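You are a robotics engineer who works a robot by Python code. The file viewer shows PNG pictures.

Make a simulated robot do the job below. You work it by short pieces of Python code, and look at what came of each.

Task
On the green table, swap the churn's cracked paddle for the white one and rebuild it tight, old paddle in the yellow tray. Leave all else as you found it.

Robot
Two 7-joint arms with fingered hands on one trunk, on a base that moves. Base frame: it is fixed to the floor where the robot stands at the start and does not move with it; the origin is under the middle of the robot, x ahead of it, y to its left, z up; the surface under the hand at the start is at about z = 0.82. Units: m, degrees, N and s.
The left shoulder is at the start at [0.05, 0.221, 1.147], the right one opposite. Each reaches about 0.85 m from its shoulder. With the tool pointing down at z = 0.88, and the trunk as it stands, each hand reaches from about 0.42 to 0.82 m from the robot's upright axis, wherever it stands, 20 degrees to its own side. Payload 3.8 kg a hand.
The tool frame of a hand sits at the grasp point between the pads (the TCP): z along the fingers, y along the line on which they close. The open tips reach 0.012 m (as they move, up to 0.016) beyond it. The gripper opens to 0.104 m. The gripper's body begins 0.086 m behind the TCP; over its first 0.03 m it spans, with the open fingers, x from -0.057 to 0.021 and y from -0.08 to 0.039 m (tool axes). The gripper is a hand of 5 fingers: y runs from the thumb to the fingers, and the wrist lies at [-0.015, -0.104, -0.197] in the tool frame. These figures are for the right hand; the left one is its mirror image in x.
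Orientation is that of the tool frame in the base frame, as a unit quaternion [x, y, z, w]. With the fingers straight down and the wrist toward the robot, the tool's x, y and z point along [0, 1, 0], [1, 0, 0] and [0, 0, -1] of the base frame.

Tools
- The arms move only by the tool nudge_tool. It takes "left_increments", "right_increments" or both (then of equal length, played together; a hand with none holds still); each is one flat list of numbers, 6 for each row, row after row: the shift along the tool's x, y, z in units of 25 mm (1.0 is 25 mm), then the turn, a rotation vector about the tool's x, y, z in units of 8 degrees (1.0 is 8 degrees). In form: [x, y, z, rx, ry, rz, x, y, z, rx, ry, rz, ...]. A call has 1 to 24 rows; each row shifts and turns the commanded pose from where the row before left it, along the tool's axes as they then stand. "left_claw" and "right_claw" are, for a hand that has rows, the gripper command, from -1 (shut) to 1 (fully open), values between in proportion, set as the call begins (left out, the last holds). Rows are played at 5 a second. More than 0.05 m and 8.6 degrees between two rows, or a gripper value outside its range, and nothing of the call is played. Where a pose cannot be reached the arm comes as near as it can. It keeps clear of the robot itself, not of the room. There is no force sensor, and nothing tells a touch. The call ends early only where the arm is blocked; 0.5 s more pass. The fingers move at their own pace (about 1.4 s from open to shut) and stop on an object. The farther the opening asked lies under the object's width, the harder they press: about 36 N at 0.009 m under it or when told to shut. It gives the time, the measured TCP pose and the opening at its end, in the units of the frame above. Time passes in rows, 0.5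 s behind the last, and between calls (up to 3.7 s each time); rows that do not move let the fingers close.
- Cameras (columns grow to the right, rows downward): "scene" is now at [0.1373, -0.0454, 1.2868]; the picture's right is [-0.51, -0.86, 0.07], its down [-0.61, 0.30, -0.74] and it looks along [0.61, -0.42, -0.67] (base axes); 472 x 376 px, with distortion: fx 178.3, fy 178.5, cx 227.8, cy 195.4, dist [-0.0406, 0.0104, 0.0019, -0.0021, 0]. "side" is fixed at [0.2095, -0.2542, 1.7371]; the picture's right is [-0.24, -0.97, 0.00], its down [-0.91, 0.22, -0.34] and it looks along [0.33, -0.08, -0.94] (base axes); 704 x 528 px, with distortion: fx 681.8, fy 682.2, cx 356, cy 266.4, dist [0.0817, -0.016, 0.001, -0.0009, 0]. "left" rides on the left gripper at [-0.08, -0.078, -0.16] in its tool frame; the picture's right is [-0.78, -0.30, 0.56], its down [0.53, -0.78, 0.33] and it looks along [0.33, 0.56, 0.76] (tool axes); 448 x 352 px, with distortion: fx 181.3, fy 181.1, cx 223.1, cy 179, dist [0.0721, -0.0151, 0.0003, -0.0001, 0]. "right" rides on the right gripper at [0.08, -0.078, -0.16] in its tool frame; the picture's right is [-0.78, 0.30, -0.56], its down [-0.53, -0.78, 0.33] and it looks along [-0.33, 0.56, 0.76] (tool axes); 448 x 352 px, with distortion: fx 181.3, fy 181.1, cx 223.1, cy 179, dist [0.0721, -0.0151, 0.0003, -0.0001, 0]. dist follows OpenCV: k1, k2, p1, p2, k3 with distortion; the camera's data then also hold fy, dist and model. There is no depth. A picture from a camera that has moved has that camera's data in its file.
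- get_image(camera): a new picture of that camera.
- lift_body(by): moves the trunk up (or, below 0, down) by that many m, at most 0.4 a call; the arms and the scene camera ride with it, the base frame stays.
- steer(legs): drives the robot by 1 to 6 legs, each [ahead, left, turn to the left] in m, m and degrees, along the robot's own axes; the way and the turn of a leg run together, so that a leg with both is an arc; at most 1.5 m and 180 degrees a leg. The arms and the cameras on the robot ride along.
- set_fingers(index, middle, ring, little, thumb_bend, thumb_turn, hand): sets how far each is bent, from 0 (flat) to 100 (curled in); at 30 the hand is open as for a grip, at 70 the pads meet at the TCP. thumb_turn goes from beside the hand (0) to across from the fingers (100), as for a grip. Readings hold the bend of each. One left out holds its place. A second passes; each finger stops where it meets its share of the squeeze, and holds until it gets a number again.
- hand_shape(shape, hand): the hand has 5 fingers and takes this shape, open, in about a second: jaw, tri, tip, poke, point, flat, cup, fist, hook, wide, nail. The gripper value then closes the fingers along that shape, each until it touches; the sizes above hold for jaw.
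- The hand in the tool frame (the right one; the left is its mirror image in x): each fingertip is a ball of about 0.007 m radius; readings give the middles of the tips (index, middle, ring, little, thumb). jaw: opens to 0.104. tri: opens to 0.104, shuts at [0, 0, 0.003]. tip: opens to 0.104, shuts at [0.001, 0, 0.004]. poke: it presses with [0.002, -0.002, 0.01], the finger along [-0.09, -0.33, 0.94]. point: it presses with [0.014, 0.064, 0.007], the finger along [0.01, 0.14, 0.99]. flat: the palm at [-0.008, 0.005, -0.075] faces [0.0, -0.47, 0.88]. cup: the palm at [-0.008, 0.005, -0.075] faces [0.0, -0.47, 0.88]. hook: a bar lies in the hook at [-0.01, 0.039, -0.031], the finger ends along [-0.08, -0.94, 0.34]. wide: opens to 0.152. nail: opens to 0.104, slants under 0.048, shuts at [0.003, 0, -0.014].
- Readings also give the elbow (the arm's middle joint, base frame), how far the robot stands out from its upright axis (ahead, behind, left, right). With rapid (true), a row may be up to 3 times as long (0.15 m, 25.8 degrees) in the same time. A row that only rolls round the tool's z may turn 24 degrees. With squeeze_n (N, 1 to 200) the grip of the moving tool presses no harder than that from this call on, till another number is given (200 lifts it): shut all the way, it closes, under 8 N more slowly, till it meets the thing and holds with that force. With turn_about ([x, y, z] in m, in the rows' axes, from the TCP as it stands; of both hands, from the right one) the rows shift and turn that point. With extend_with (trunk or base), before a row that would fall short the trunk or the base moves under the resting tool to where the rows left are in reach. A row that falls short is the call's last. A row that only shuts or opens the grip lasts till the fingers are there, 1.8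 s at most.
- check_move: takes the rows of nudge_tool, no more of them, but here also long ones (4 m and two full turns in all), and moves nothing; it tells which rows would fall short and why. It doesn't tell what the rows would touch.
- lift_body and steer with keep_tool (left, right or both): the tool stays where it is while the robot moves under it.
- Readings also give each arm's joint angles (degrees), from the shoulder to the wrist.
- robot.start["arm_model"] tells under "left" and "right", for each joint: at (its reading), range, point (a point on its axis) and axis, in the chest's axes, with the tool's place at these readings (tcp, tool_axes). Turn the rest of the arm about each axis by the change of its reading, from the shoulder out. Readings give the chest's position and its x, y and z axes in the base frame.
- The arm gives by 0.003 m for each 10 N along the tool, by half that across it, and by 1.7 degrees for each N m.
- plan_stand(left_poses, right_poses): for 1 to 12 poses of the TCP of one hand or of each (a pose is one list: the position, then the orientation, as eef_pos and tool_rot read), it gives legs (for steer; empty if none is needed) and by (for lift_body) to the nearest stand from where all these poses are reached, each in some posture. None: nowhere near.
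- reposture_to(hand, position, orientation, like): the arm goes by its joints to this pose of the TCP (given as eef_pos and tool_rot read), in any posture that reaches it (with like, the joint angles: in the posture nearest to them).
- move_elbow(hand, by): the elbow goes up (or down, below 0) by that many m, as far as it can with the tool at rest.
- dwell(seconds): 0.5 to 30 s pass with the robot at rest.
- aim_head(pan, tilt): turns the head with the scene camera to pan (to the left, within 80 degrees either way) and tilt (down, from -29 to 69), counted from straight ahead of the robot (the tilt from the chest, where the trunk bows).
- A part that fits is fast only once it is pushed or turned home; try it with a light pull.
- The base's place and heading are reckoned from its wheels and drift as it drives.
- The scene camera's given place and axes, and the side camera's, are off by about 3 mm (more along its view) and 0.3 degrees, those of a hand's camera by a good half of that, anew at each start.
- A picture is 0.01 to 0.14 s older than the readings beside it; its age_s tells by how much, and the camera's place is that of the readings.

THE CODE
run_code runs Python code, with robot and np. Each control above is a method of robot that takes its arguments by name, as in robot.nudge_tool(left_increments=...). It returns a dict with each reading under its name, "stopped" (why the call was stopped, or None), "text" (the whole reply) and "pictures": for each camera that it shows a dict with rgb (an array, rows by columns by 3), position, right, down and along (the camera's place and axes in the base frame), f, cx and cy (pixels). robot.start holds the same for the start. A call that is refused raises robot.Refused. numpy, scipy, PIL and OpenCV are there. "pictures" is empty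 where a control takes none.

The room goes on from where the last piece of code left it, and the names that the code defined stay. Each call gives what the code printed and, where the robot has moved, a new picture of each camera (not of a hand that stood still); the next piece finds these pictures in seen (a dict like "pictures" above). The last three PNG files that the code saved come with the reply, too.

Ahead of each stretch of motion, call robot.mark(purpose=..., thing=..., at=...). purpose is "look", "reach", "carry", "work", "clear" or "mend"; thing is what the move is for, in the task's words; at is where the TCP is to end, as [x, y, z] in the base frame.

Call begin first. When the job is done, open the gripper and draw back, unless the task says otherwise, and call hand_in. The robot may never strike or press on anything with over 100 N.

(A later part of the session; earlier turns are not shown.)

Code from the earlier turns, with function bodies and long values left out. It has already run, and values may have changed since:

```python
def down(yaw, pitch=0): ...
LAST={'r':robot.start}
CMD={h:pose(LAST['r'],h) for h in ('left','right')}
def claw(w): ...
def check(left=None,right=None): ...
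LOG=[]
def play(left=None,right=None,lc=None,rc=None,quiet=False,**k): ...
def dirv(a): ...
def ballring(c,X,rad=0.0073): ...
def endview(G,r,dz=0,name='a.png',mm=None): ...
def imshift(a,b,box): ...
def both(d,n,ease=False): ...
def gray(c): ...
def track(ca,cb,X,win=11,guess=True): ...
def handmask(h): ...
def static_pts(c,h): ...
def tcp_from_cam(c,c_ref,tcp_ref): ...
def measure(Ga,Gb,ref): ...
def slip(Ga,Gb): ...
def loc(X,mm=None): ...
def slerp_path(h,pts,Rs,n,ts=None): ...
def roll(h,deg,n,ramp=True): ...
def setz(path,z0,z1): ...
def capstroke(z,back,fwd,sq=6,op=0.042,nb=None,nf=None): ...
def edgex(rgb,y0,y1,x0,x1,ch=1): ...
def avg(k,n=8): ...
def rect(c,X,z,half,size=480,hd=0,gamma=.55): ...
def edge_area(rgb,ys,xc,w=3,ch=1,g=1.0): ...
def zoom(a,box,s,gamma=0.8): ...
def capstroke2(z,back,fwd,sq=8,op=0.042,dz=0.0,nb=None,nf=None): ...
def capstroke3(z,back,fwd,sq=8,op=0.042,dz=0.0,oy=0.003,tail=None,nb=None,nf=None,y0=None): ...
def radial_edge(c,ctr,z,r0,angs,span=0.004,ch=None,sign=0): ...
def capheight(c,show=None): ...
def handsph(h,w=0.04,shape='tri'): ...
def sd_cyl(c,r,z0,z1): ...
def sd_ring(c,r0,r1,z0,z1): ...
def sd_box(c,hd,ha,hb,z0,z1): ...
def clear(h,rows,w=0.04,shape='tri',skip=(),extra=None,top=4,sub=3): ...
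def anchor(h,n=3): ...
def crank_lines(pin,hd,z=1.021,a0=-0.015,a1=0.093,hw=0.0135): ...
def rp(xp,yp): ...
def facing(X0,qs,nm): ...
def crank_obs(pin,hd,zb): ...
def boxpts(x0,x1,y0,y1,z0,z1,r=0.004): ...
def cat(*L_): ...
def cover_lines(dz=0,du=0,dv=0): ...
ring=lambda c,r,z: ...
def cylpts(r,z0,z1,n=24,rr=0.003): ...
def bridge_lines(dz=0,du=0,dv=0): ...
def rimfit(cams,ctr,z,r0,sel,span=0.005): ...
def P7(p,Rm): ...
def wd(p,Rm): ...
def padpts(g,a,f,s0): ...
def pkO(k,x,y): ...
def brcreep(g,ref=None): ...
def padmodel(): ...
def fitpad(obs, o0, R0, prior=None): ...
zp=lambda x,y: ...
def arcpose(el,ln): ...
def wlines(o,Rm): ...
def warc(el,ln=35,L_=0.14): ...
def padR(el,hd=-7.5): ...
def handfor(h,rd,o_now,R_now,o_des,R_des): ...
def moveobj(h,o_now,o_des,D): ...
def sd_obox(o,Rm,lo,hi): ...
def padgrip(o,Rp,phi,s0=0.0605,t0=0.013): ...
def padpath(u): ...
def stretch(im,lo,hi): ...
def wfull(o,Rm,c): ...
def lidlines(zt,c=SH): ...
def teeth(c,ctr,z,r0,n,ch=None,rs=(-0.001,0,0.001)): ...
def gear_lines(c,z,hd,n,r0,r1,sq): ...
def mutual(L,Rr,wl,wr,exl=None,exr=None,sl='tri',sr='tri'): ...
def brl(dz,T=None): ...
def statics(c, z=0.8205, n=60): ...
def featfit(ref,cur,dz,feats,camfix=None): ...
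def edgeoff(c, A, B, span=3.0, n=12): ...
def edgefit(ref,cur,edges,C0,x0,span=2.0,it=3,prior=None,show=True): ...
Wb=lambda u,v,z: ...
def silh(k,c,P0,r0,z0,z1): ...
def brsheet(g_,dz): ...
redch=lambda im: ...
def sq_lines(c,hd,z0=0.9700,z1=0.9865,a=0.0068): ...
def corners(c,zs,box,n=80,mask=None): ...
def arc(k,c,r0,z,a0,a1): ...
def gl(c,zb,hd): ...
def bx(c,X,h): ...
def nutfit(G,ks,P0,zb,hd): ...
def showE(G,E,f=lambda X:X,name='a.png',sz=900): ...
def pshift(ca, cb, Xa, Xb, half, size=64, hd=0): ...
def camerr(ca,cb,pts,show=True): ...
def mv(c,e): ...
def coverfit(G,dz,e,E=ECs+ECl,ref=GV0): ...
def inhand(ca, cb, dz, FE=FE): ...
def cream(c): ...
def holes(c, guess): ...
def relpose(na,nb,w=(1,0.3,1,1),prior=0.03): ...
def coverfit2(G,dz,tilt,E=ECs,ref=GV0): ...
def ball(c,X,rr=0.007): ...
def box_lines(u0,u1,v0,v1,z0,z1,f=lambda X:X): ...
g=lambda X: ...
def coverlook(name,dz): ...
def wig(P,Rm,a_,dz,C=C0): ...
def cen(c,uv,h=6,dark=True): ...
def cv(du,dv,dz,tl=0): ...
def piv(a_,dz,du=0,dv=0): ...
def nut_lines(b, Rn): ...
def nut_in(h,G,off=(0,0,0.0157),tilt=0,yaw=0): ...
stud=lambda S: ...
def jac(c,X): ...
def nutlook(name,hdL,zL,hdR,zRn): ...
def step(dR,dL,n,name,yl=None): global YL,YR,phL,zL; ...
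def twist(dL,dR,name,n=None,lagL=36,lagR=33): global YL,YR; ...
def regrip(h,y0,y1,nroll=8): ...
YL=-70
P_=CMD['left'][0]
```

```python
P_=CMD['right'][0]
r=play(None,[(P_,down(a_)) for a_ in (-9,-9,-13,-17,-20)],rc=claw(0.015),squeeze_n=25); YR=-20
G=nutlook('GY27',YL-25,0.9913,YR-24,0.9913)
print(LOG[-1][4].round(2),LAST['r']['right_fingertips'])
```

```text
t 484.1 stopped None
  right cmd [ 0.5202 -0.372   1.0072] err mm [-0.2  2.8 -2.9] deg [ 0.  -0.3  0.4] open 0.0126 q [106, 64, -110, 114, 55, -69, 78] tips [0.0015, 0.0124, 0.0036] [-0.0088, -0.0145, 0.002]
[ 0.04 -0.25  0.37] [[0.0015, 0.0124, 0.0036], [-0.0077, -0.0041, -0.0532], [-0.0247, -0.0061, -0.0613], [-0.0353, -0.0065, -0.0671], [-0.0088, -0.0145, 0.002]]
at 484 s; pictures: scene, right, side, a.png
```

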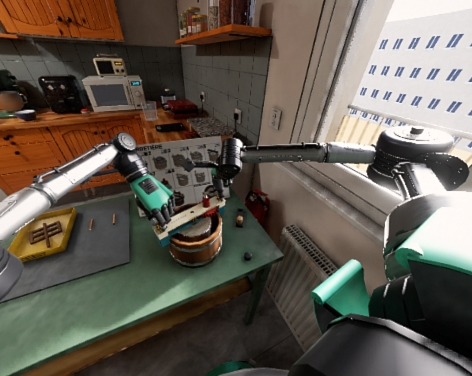

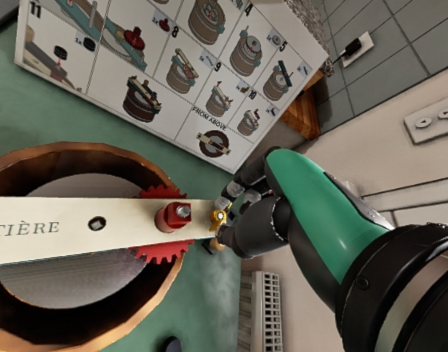

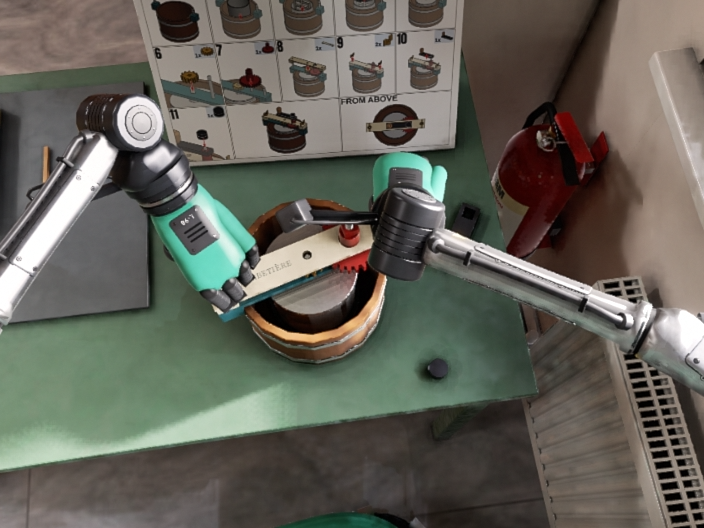

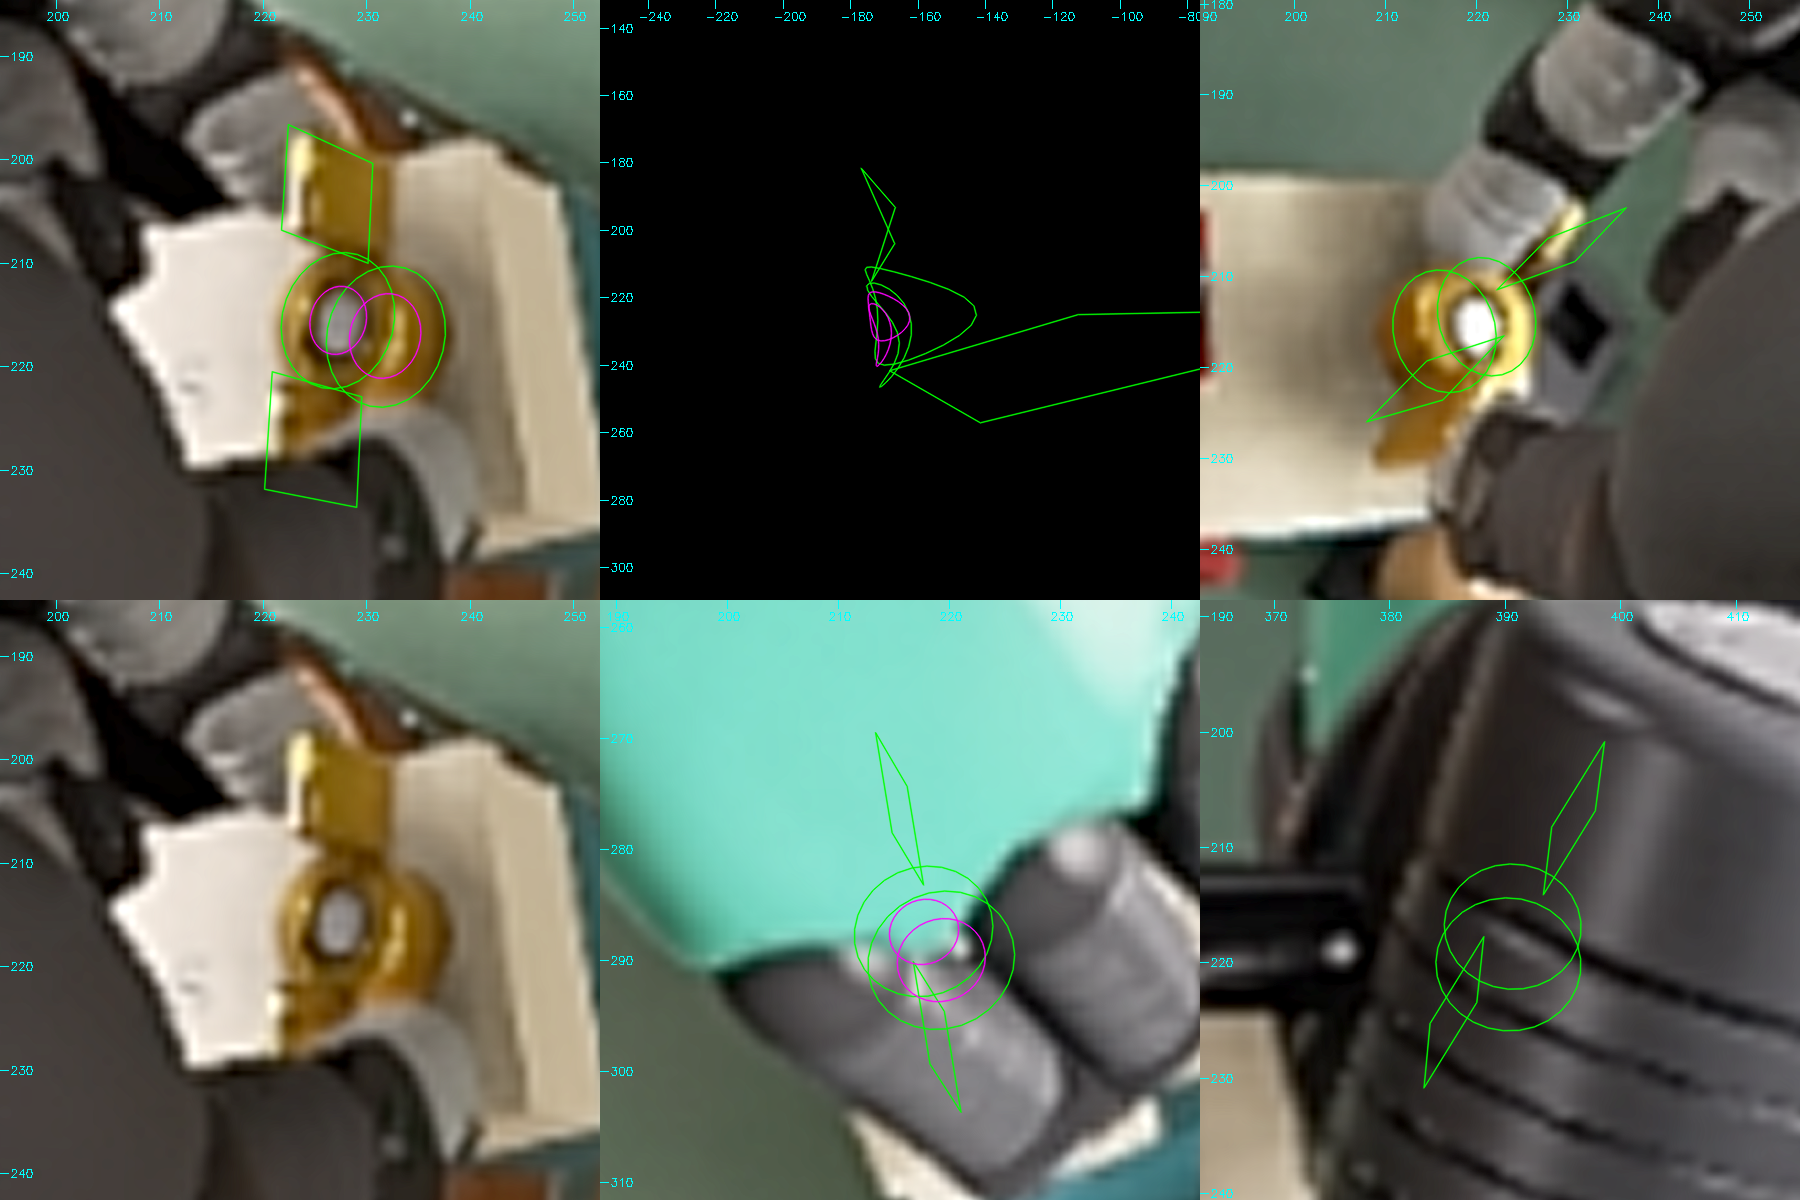

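```python
L=regrip('left',-156,48); L+=[(L[-1][0],down(a_)) for a_ in (34,20,8,0,-4)]
P_=CMD['right'][0]; Pu=P_+[0,0,0.032]
Rr=[(P_,down(-6)),(P_+[0,0,0.002],down(1)),(P_+[0,0,0.016],down(8)),(Pu,down(16))]+[(Pu,down(a_)) for a_ in (34,52,68,78)]
Rr+=[Rr[-1]]*(len(L)-len(Rr))
mutual(L,Rr,0.022,0.022,sl='tip',sr='tip'); c_=check(L,Rr); assert 'every row is in reach' in c_['text']
robot.mark(purpose='work',thing='left wing nut',at=list(L[-1][0].round(4)))
r=play(L,Rr,rc=claw(0.024),squeeze_n=25); YL=-4; YR=78
G=nutlook('GY28',YL-27,0.9913,-30,0.9913)
print(LOG[-2][4].round(2),LAST['r']['left_fingertips'])
```

```text
mutual mm [61, 71, 90, 121, 138, 130, 127, 134, 133, 90, 58, 49, 44, 45, 59, 84, 107, 122, 130]
{'left_increments': (19, np.float64(11.0), np.float64(22.3)), 'right_increments': (19, np.float64(16.0), np.float64(18.0))}
every row is in reach
left fingertips at the last pose, as now bent (base frame): [[0.501, -0.161, 1.001], [0.478, -0.15, 1.052], [0.477, -0.134, 1.061], [0.476, -0.123, 1.066], [0.462, -0.158, 1.002]]
right fingertips at the last pose, as now bent (base frame): [[0.52, -0.359, 1.033], [0.526, -0.376, 1.091], [0.542, -0.382, 1.099], [0.553, -0.385, 1.105], [0.525, -0.387, 1.036]]
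t 488.7 stopped None
  left cmd [ 0.482  -0.1595  1.0078] err mm [ 0.8  1.1 -1.9] deg [-0.  -0.2  0.1] open 0.0255 q [100, 17, -102, 102, 57, -75, 88] tips [0.0001, 0.0188, 0.0043] [-0.0014, -0.0195, 0.0024]
  right cmd [ 0.5202 -0.372   1.0392] err mm [-0.1  0.7 -0.4] deg [-0.  -0.2 -0.1] open 0.0229 q [102, 61, -101, 82, 128, -68, -65] tips [0.0001, 0.0195, 0.004] [-0.0006, -0.0202, 0.0033]
[-0.01 -0.16  0.11] [[0.0001, 0.0188, 0.0043], [0.0089, -0.0037, -0.0474], [0.0259, -0.0072, -0.056], [0.0363, -0.0083, -0.061], [-0.0014, -0.0195, 0.0024]]
at 489 s; pictures: scene, right, left, side, a.png
```

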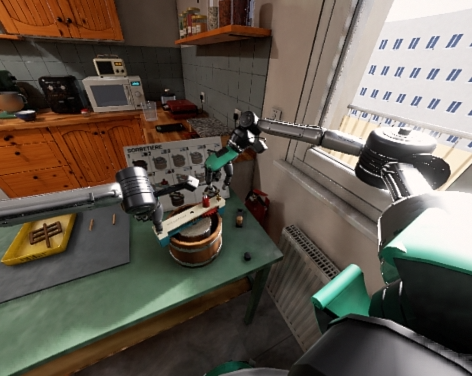

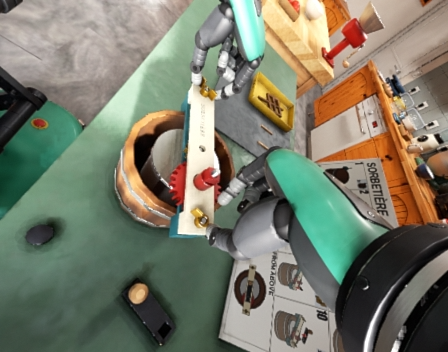

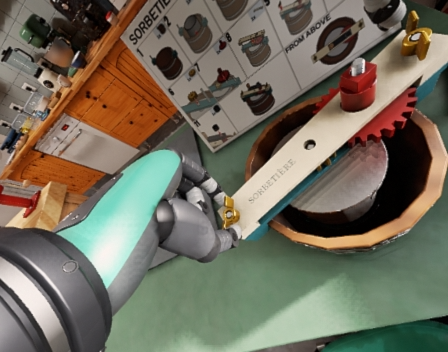

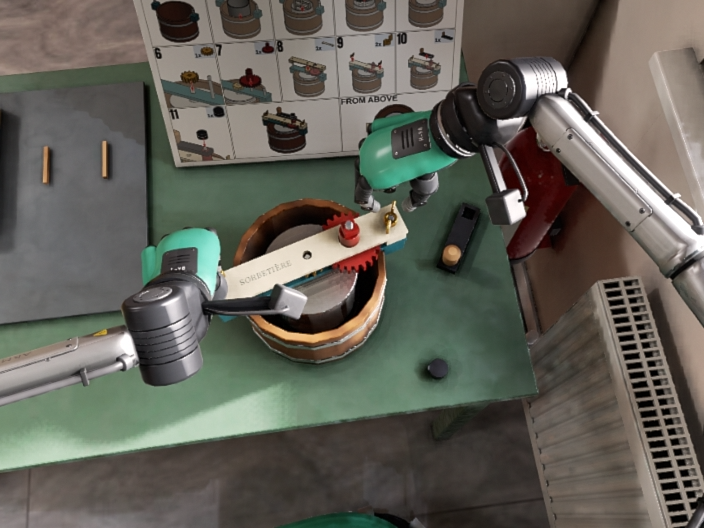

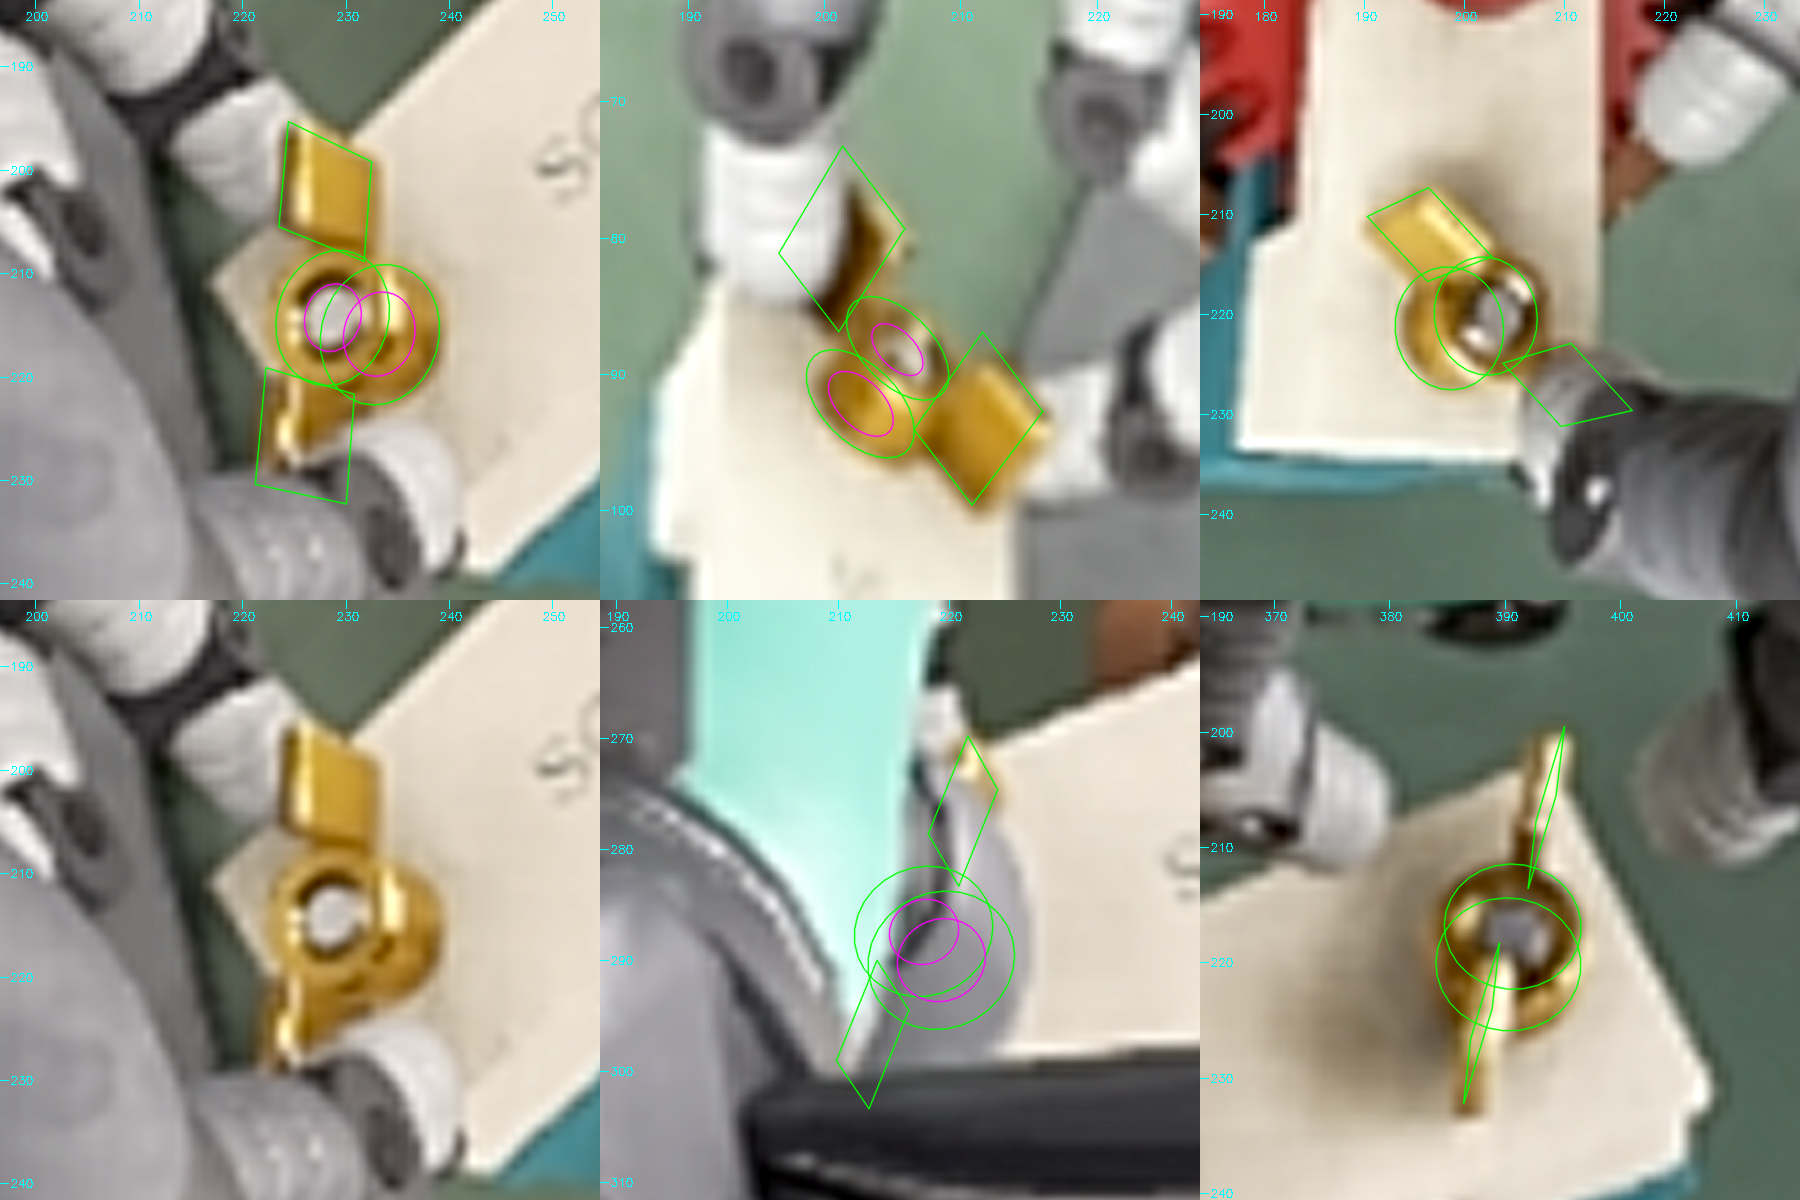

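```python
P_=CMD['left'][0]
r=play([(P_,down(a_)) for a_ in (-4,-9,-16,-23,-27)],None,lc=claw(0.019)); YL=-27
G=nutlook('GY29',YL-30,0.9913,-27,0.9913)
print(LOG[-1][4].round(2),LAST['r']['left_fingertips'])
```

```text
t 495.1 stopped None
  left cmd [ 0.482  -0.1595  1.0078] err mm [-0.3  1.4 -1.2] deg [-0.1 -0.3 -0.1] open 0.024 q [100, 24, -102, 104, 60, -60, 64] tips [0.0001, 0.0188, 0.0043] [-0.0014, -0.0195, 0.0024]
[-0.08 -0.32 -0.07] [[0.0001, 0.0188, 0.0043], [0.0089, -0.0037, -0.0474], [0.0259, -0.0072, -0.056], [0.0363, -0.0083, -0.061], [-0.0014, -0.0195, 0.0024]]
at 495 s; pictures: scene, left, side, a.png
```

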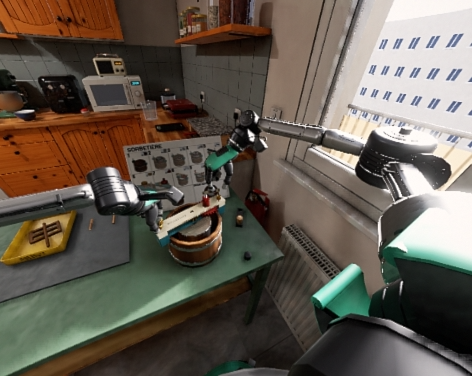

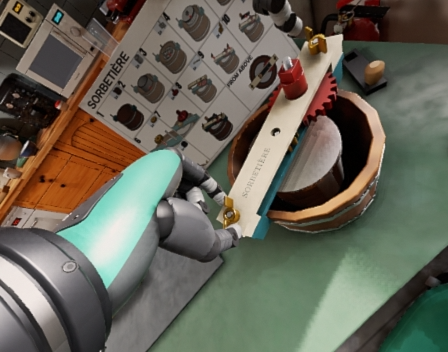

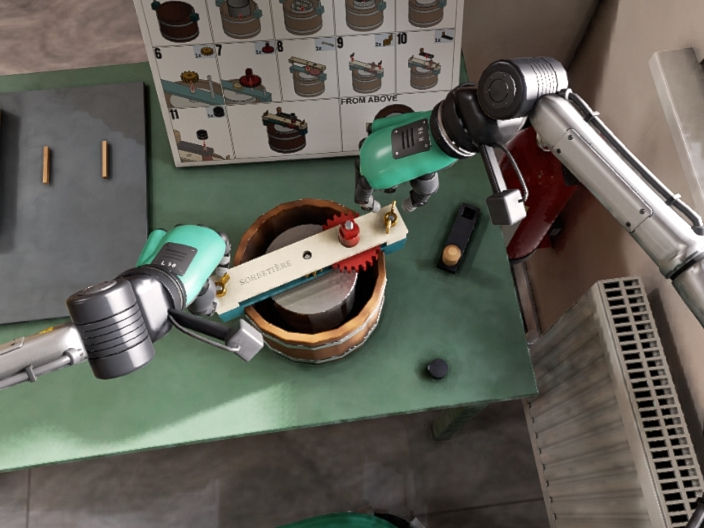

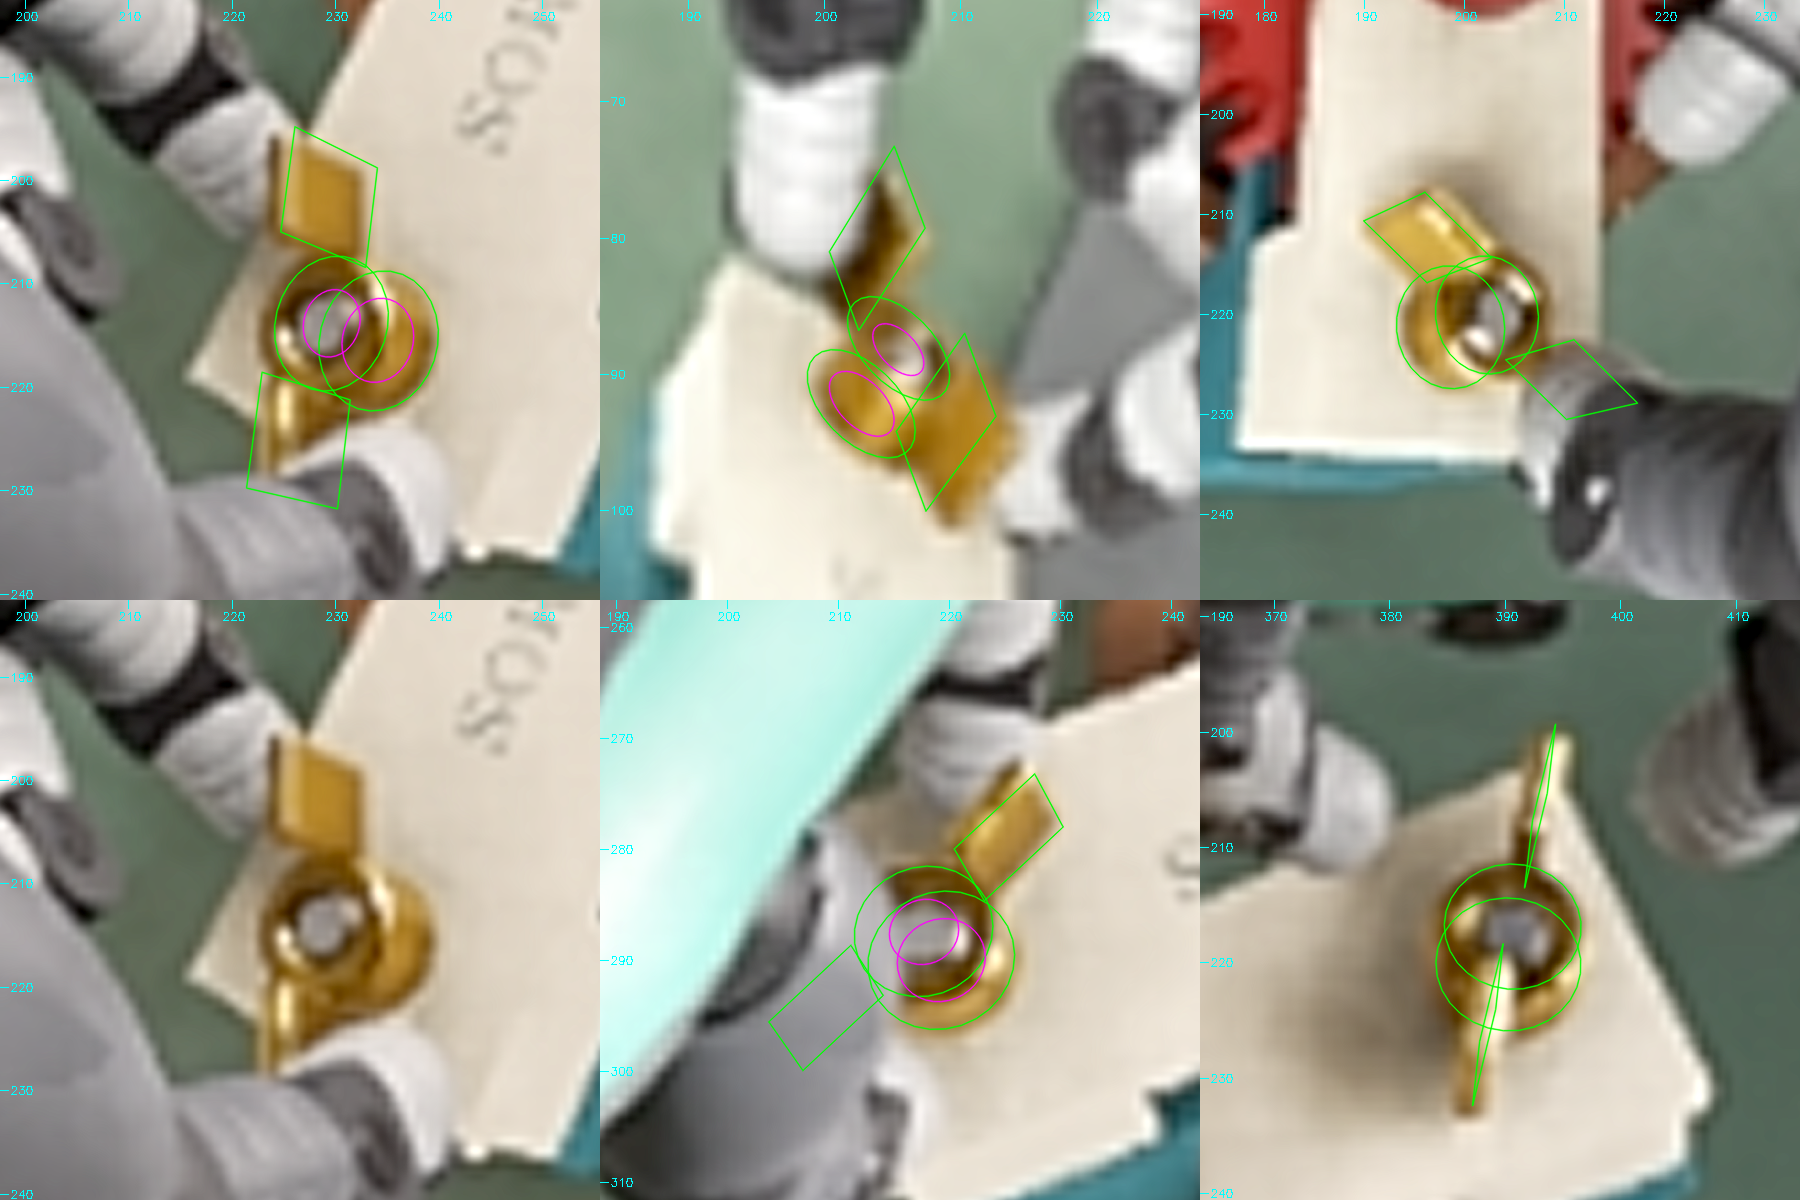

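```python
def lstep(d,name,lc=None,lag=28):
    global YL
    P_=CMD['left'][0]
    r=play([(P_,down(YL+d*t_)) for t_ in (0.15,0.45,0.8,1)],None,lc=lc); YL+=d
    G=nutlook(name,YL-lag,0.9913,-27,0.9913)
    print('YL',YL,LOG[-1][4].round(2),LAST['r']['left_fingertips']); return G
G=lstep(-28,'GY30',claw(0.015),32)
```

```text
t 497.1 stopped None
  left cmd [ 0.482  -0.1595  1.0078] err mm [-0.2  0.5 -1.4] deg [-0.4 -0.1  0.5] open 0.0256 q [98, 28, -100, 99, 80, -46, 23] tips [0.0001, 0.0188, 0.0043] [-0.0014, -0.0195, 0.0024]
YL -55 [-0.44 -0.14  0.53] [[0.0001, 0.0188, 0.0043], [0.0089, -0.0037, -0.0474], [0.0259, -0.0072, -0.056], [0.0363, -0.0083, -0.061], [-0.0014, -0.0195, 0.0024]]
at 497 s; pictures: scene, left, side, a.png
```

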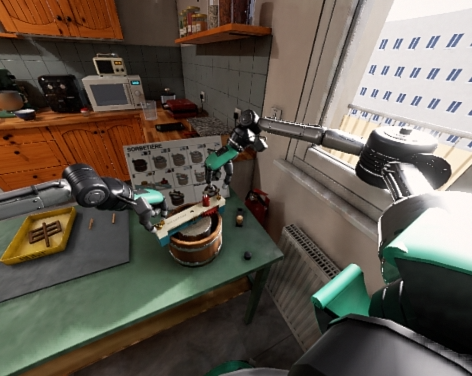

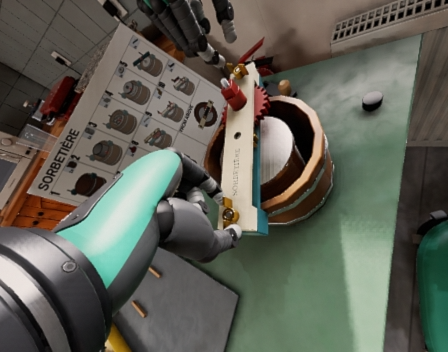

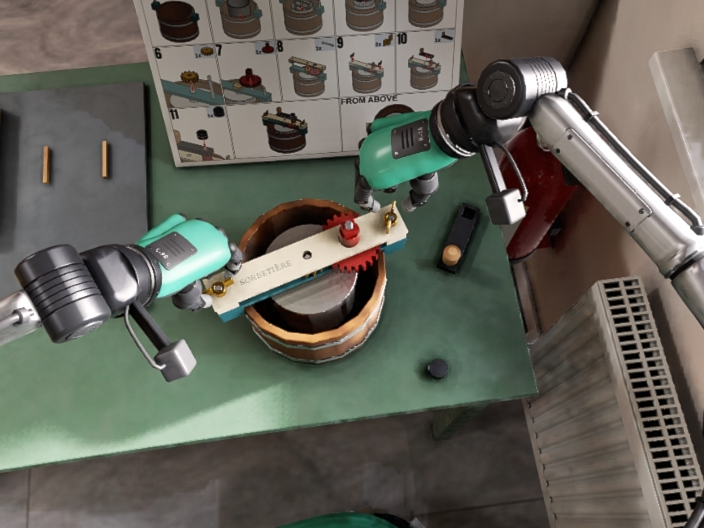

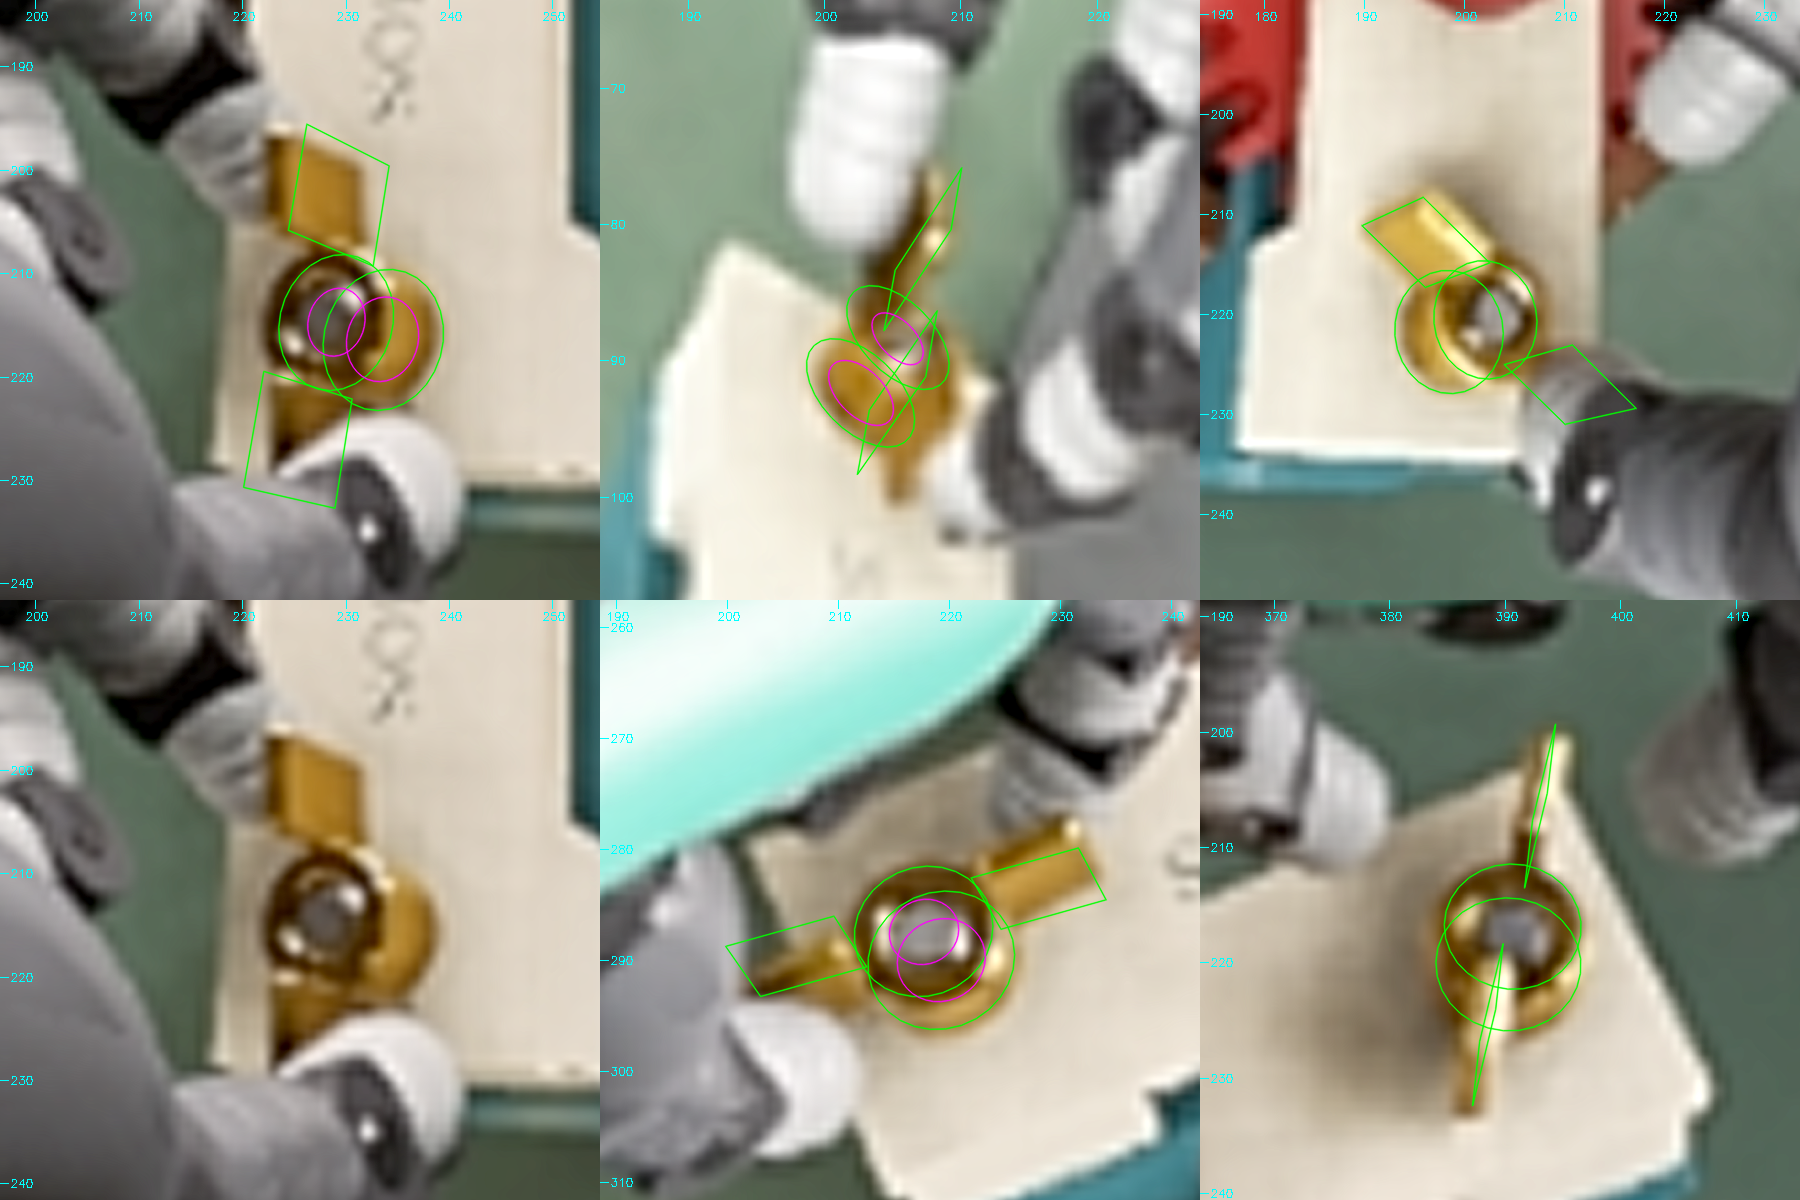

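```python
G=lstep(-16,'GY31',None,20)
```

```text
t 498.4 stopped None
  left cmd [ 0.482  -0.1595  1.0078] err mm [ 0.   0.5 -1. ] deg [-0.2 -0.3  0.7] open 0.0218 q [95, 27, -97, 93, 95, -47, -6] tips [-0.0001, 0.0193, 0.0048] [-0.0014, -0.0195, 0.0024]
YL -71 [-0.19 -0.26  0.7 ] [[-0.0001, 0.0193, 0.0048], [0.0089, -0.0037, -0.0474], [0.0259, -0.0072, -0.056], [0.0363, -0.0083, -0.061], [-0.0014, -0.0195, 0.0024]]
at 498 s; pictures: scene, left, side, a.png
```

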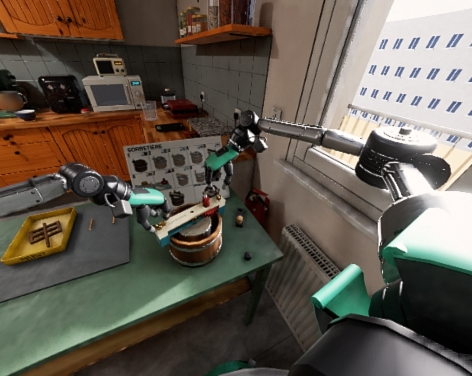

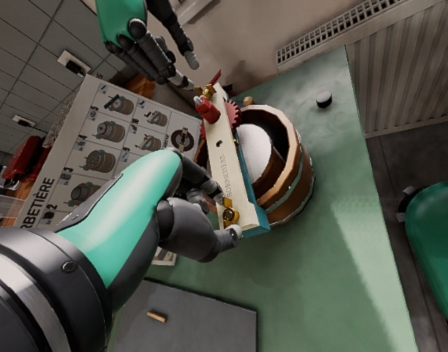

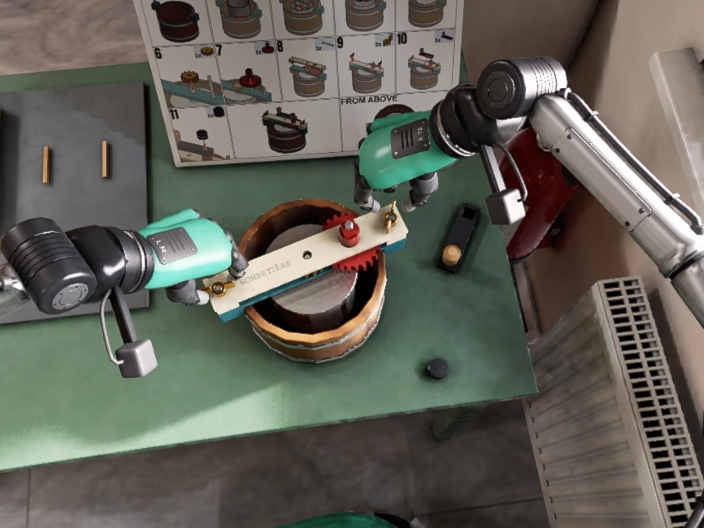

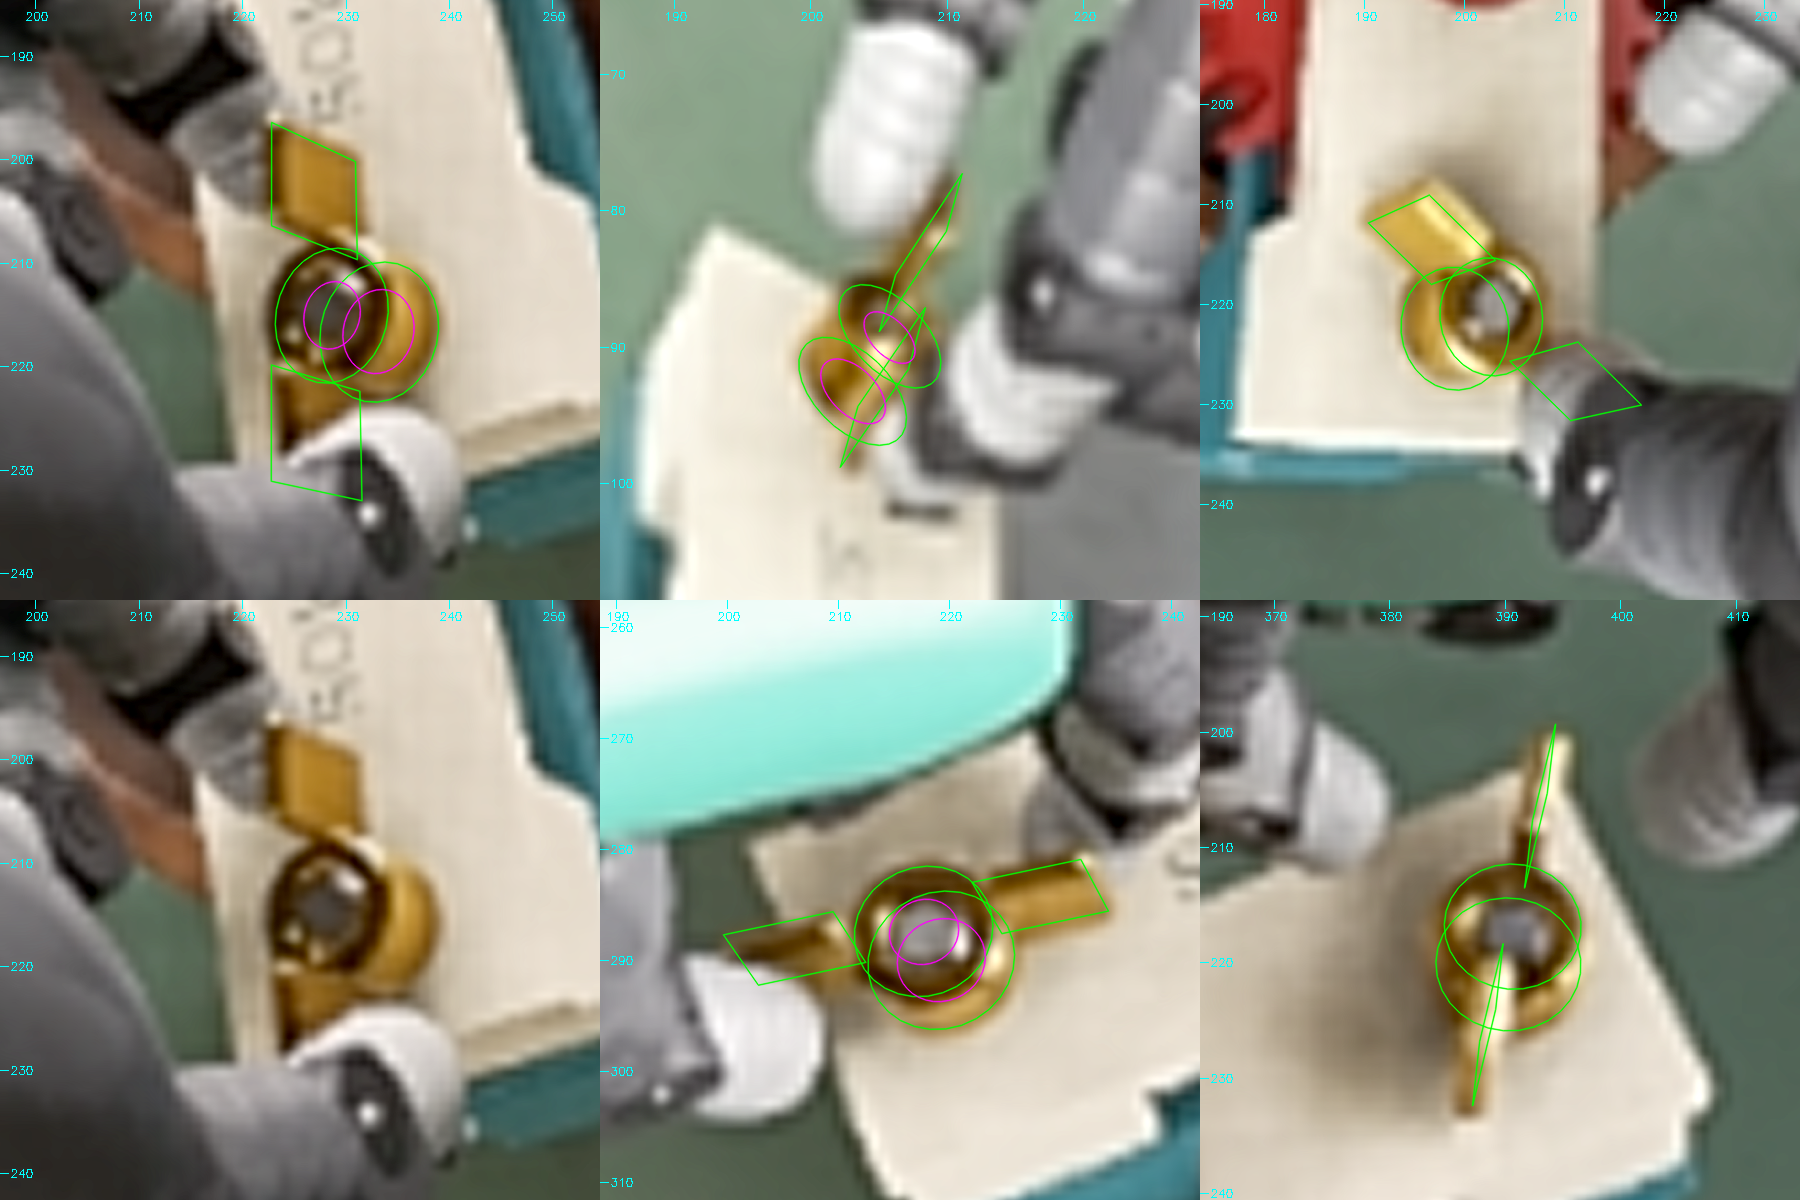

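```python
G=lstep(-14,'GY32',None,15)
```

```text
t 499.7 stopped None
  left cmd [ 0.482  -0.1595  1.0078] err mm [ 0.3  0.8 -1.2] deg [-0.2 -0.4  0.5] open 0.0242 q [91, 25, -92, 87, 105, -53, -29] tips [-0.0005, 0.0204, 0.0039] [-0.0014, -0.0195, 0.0024]
YL -85 [-0.21 -0.35  0.5 ] [[-0.0005, 0.0204, 0.0039], [0.0089, -0.0037, -0.0474], [0.0259, -0.0072, -0.056], [0.0363, -0.0083, -0.061], [-0.0014, -0.0195, 0.0024]]
at 500 s; pictures: scene, left, side, a.png
```

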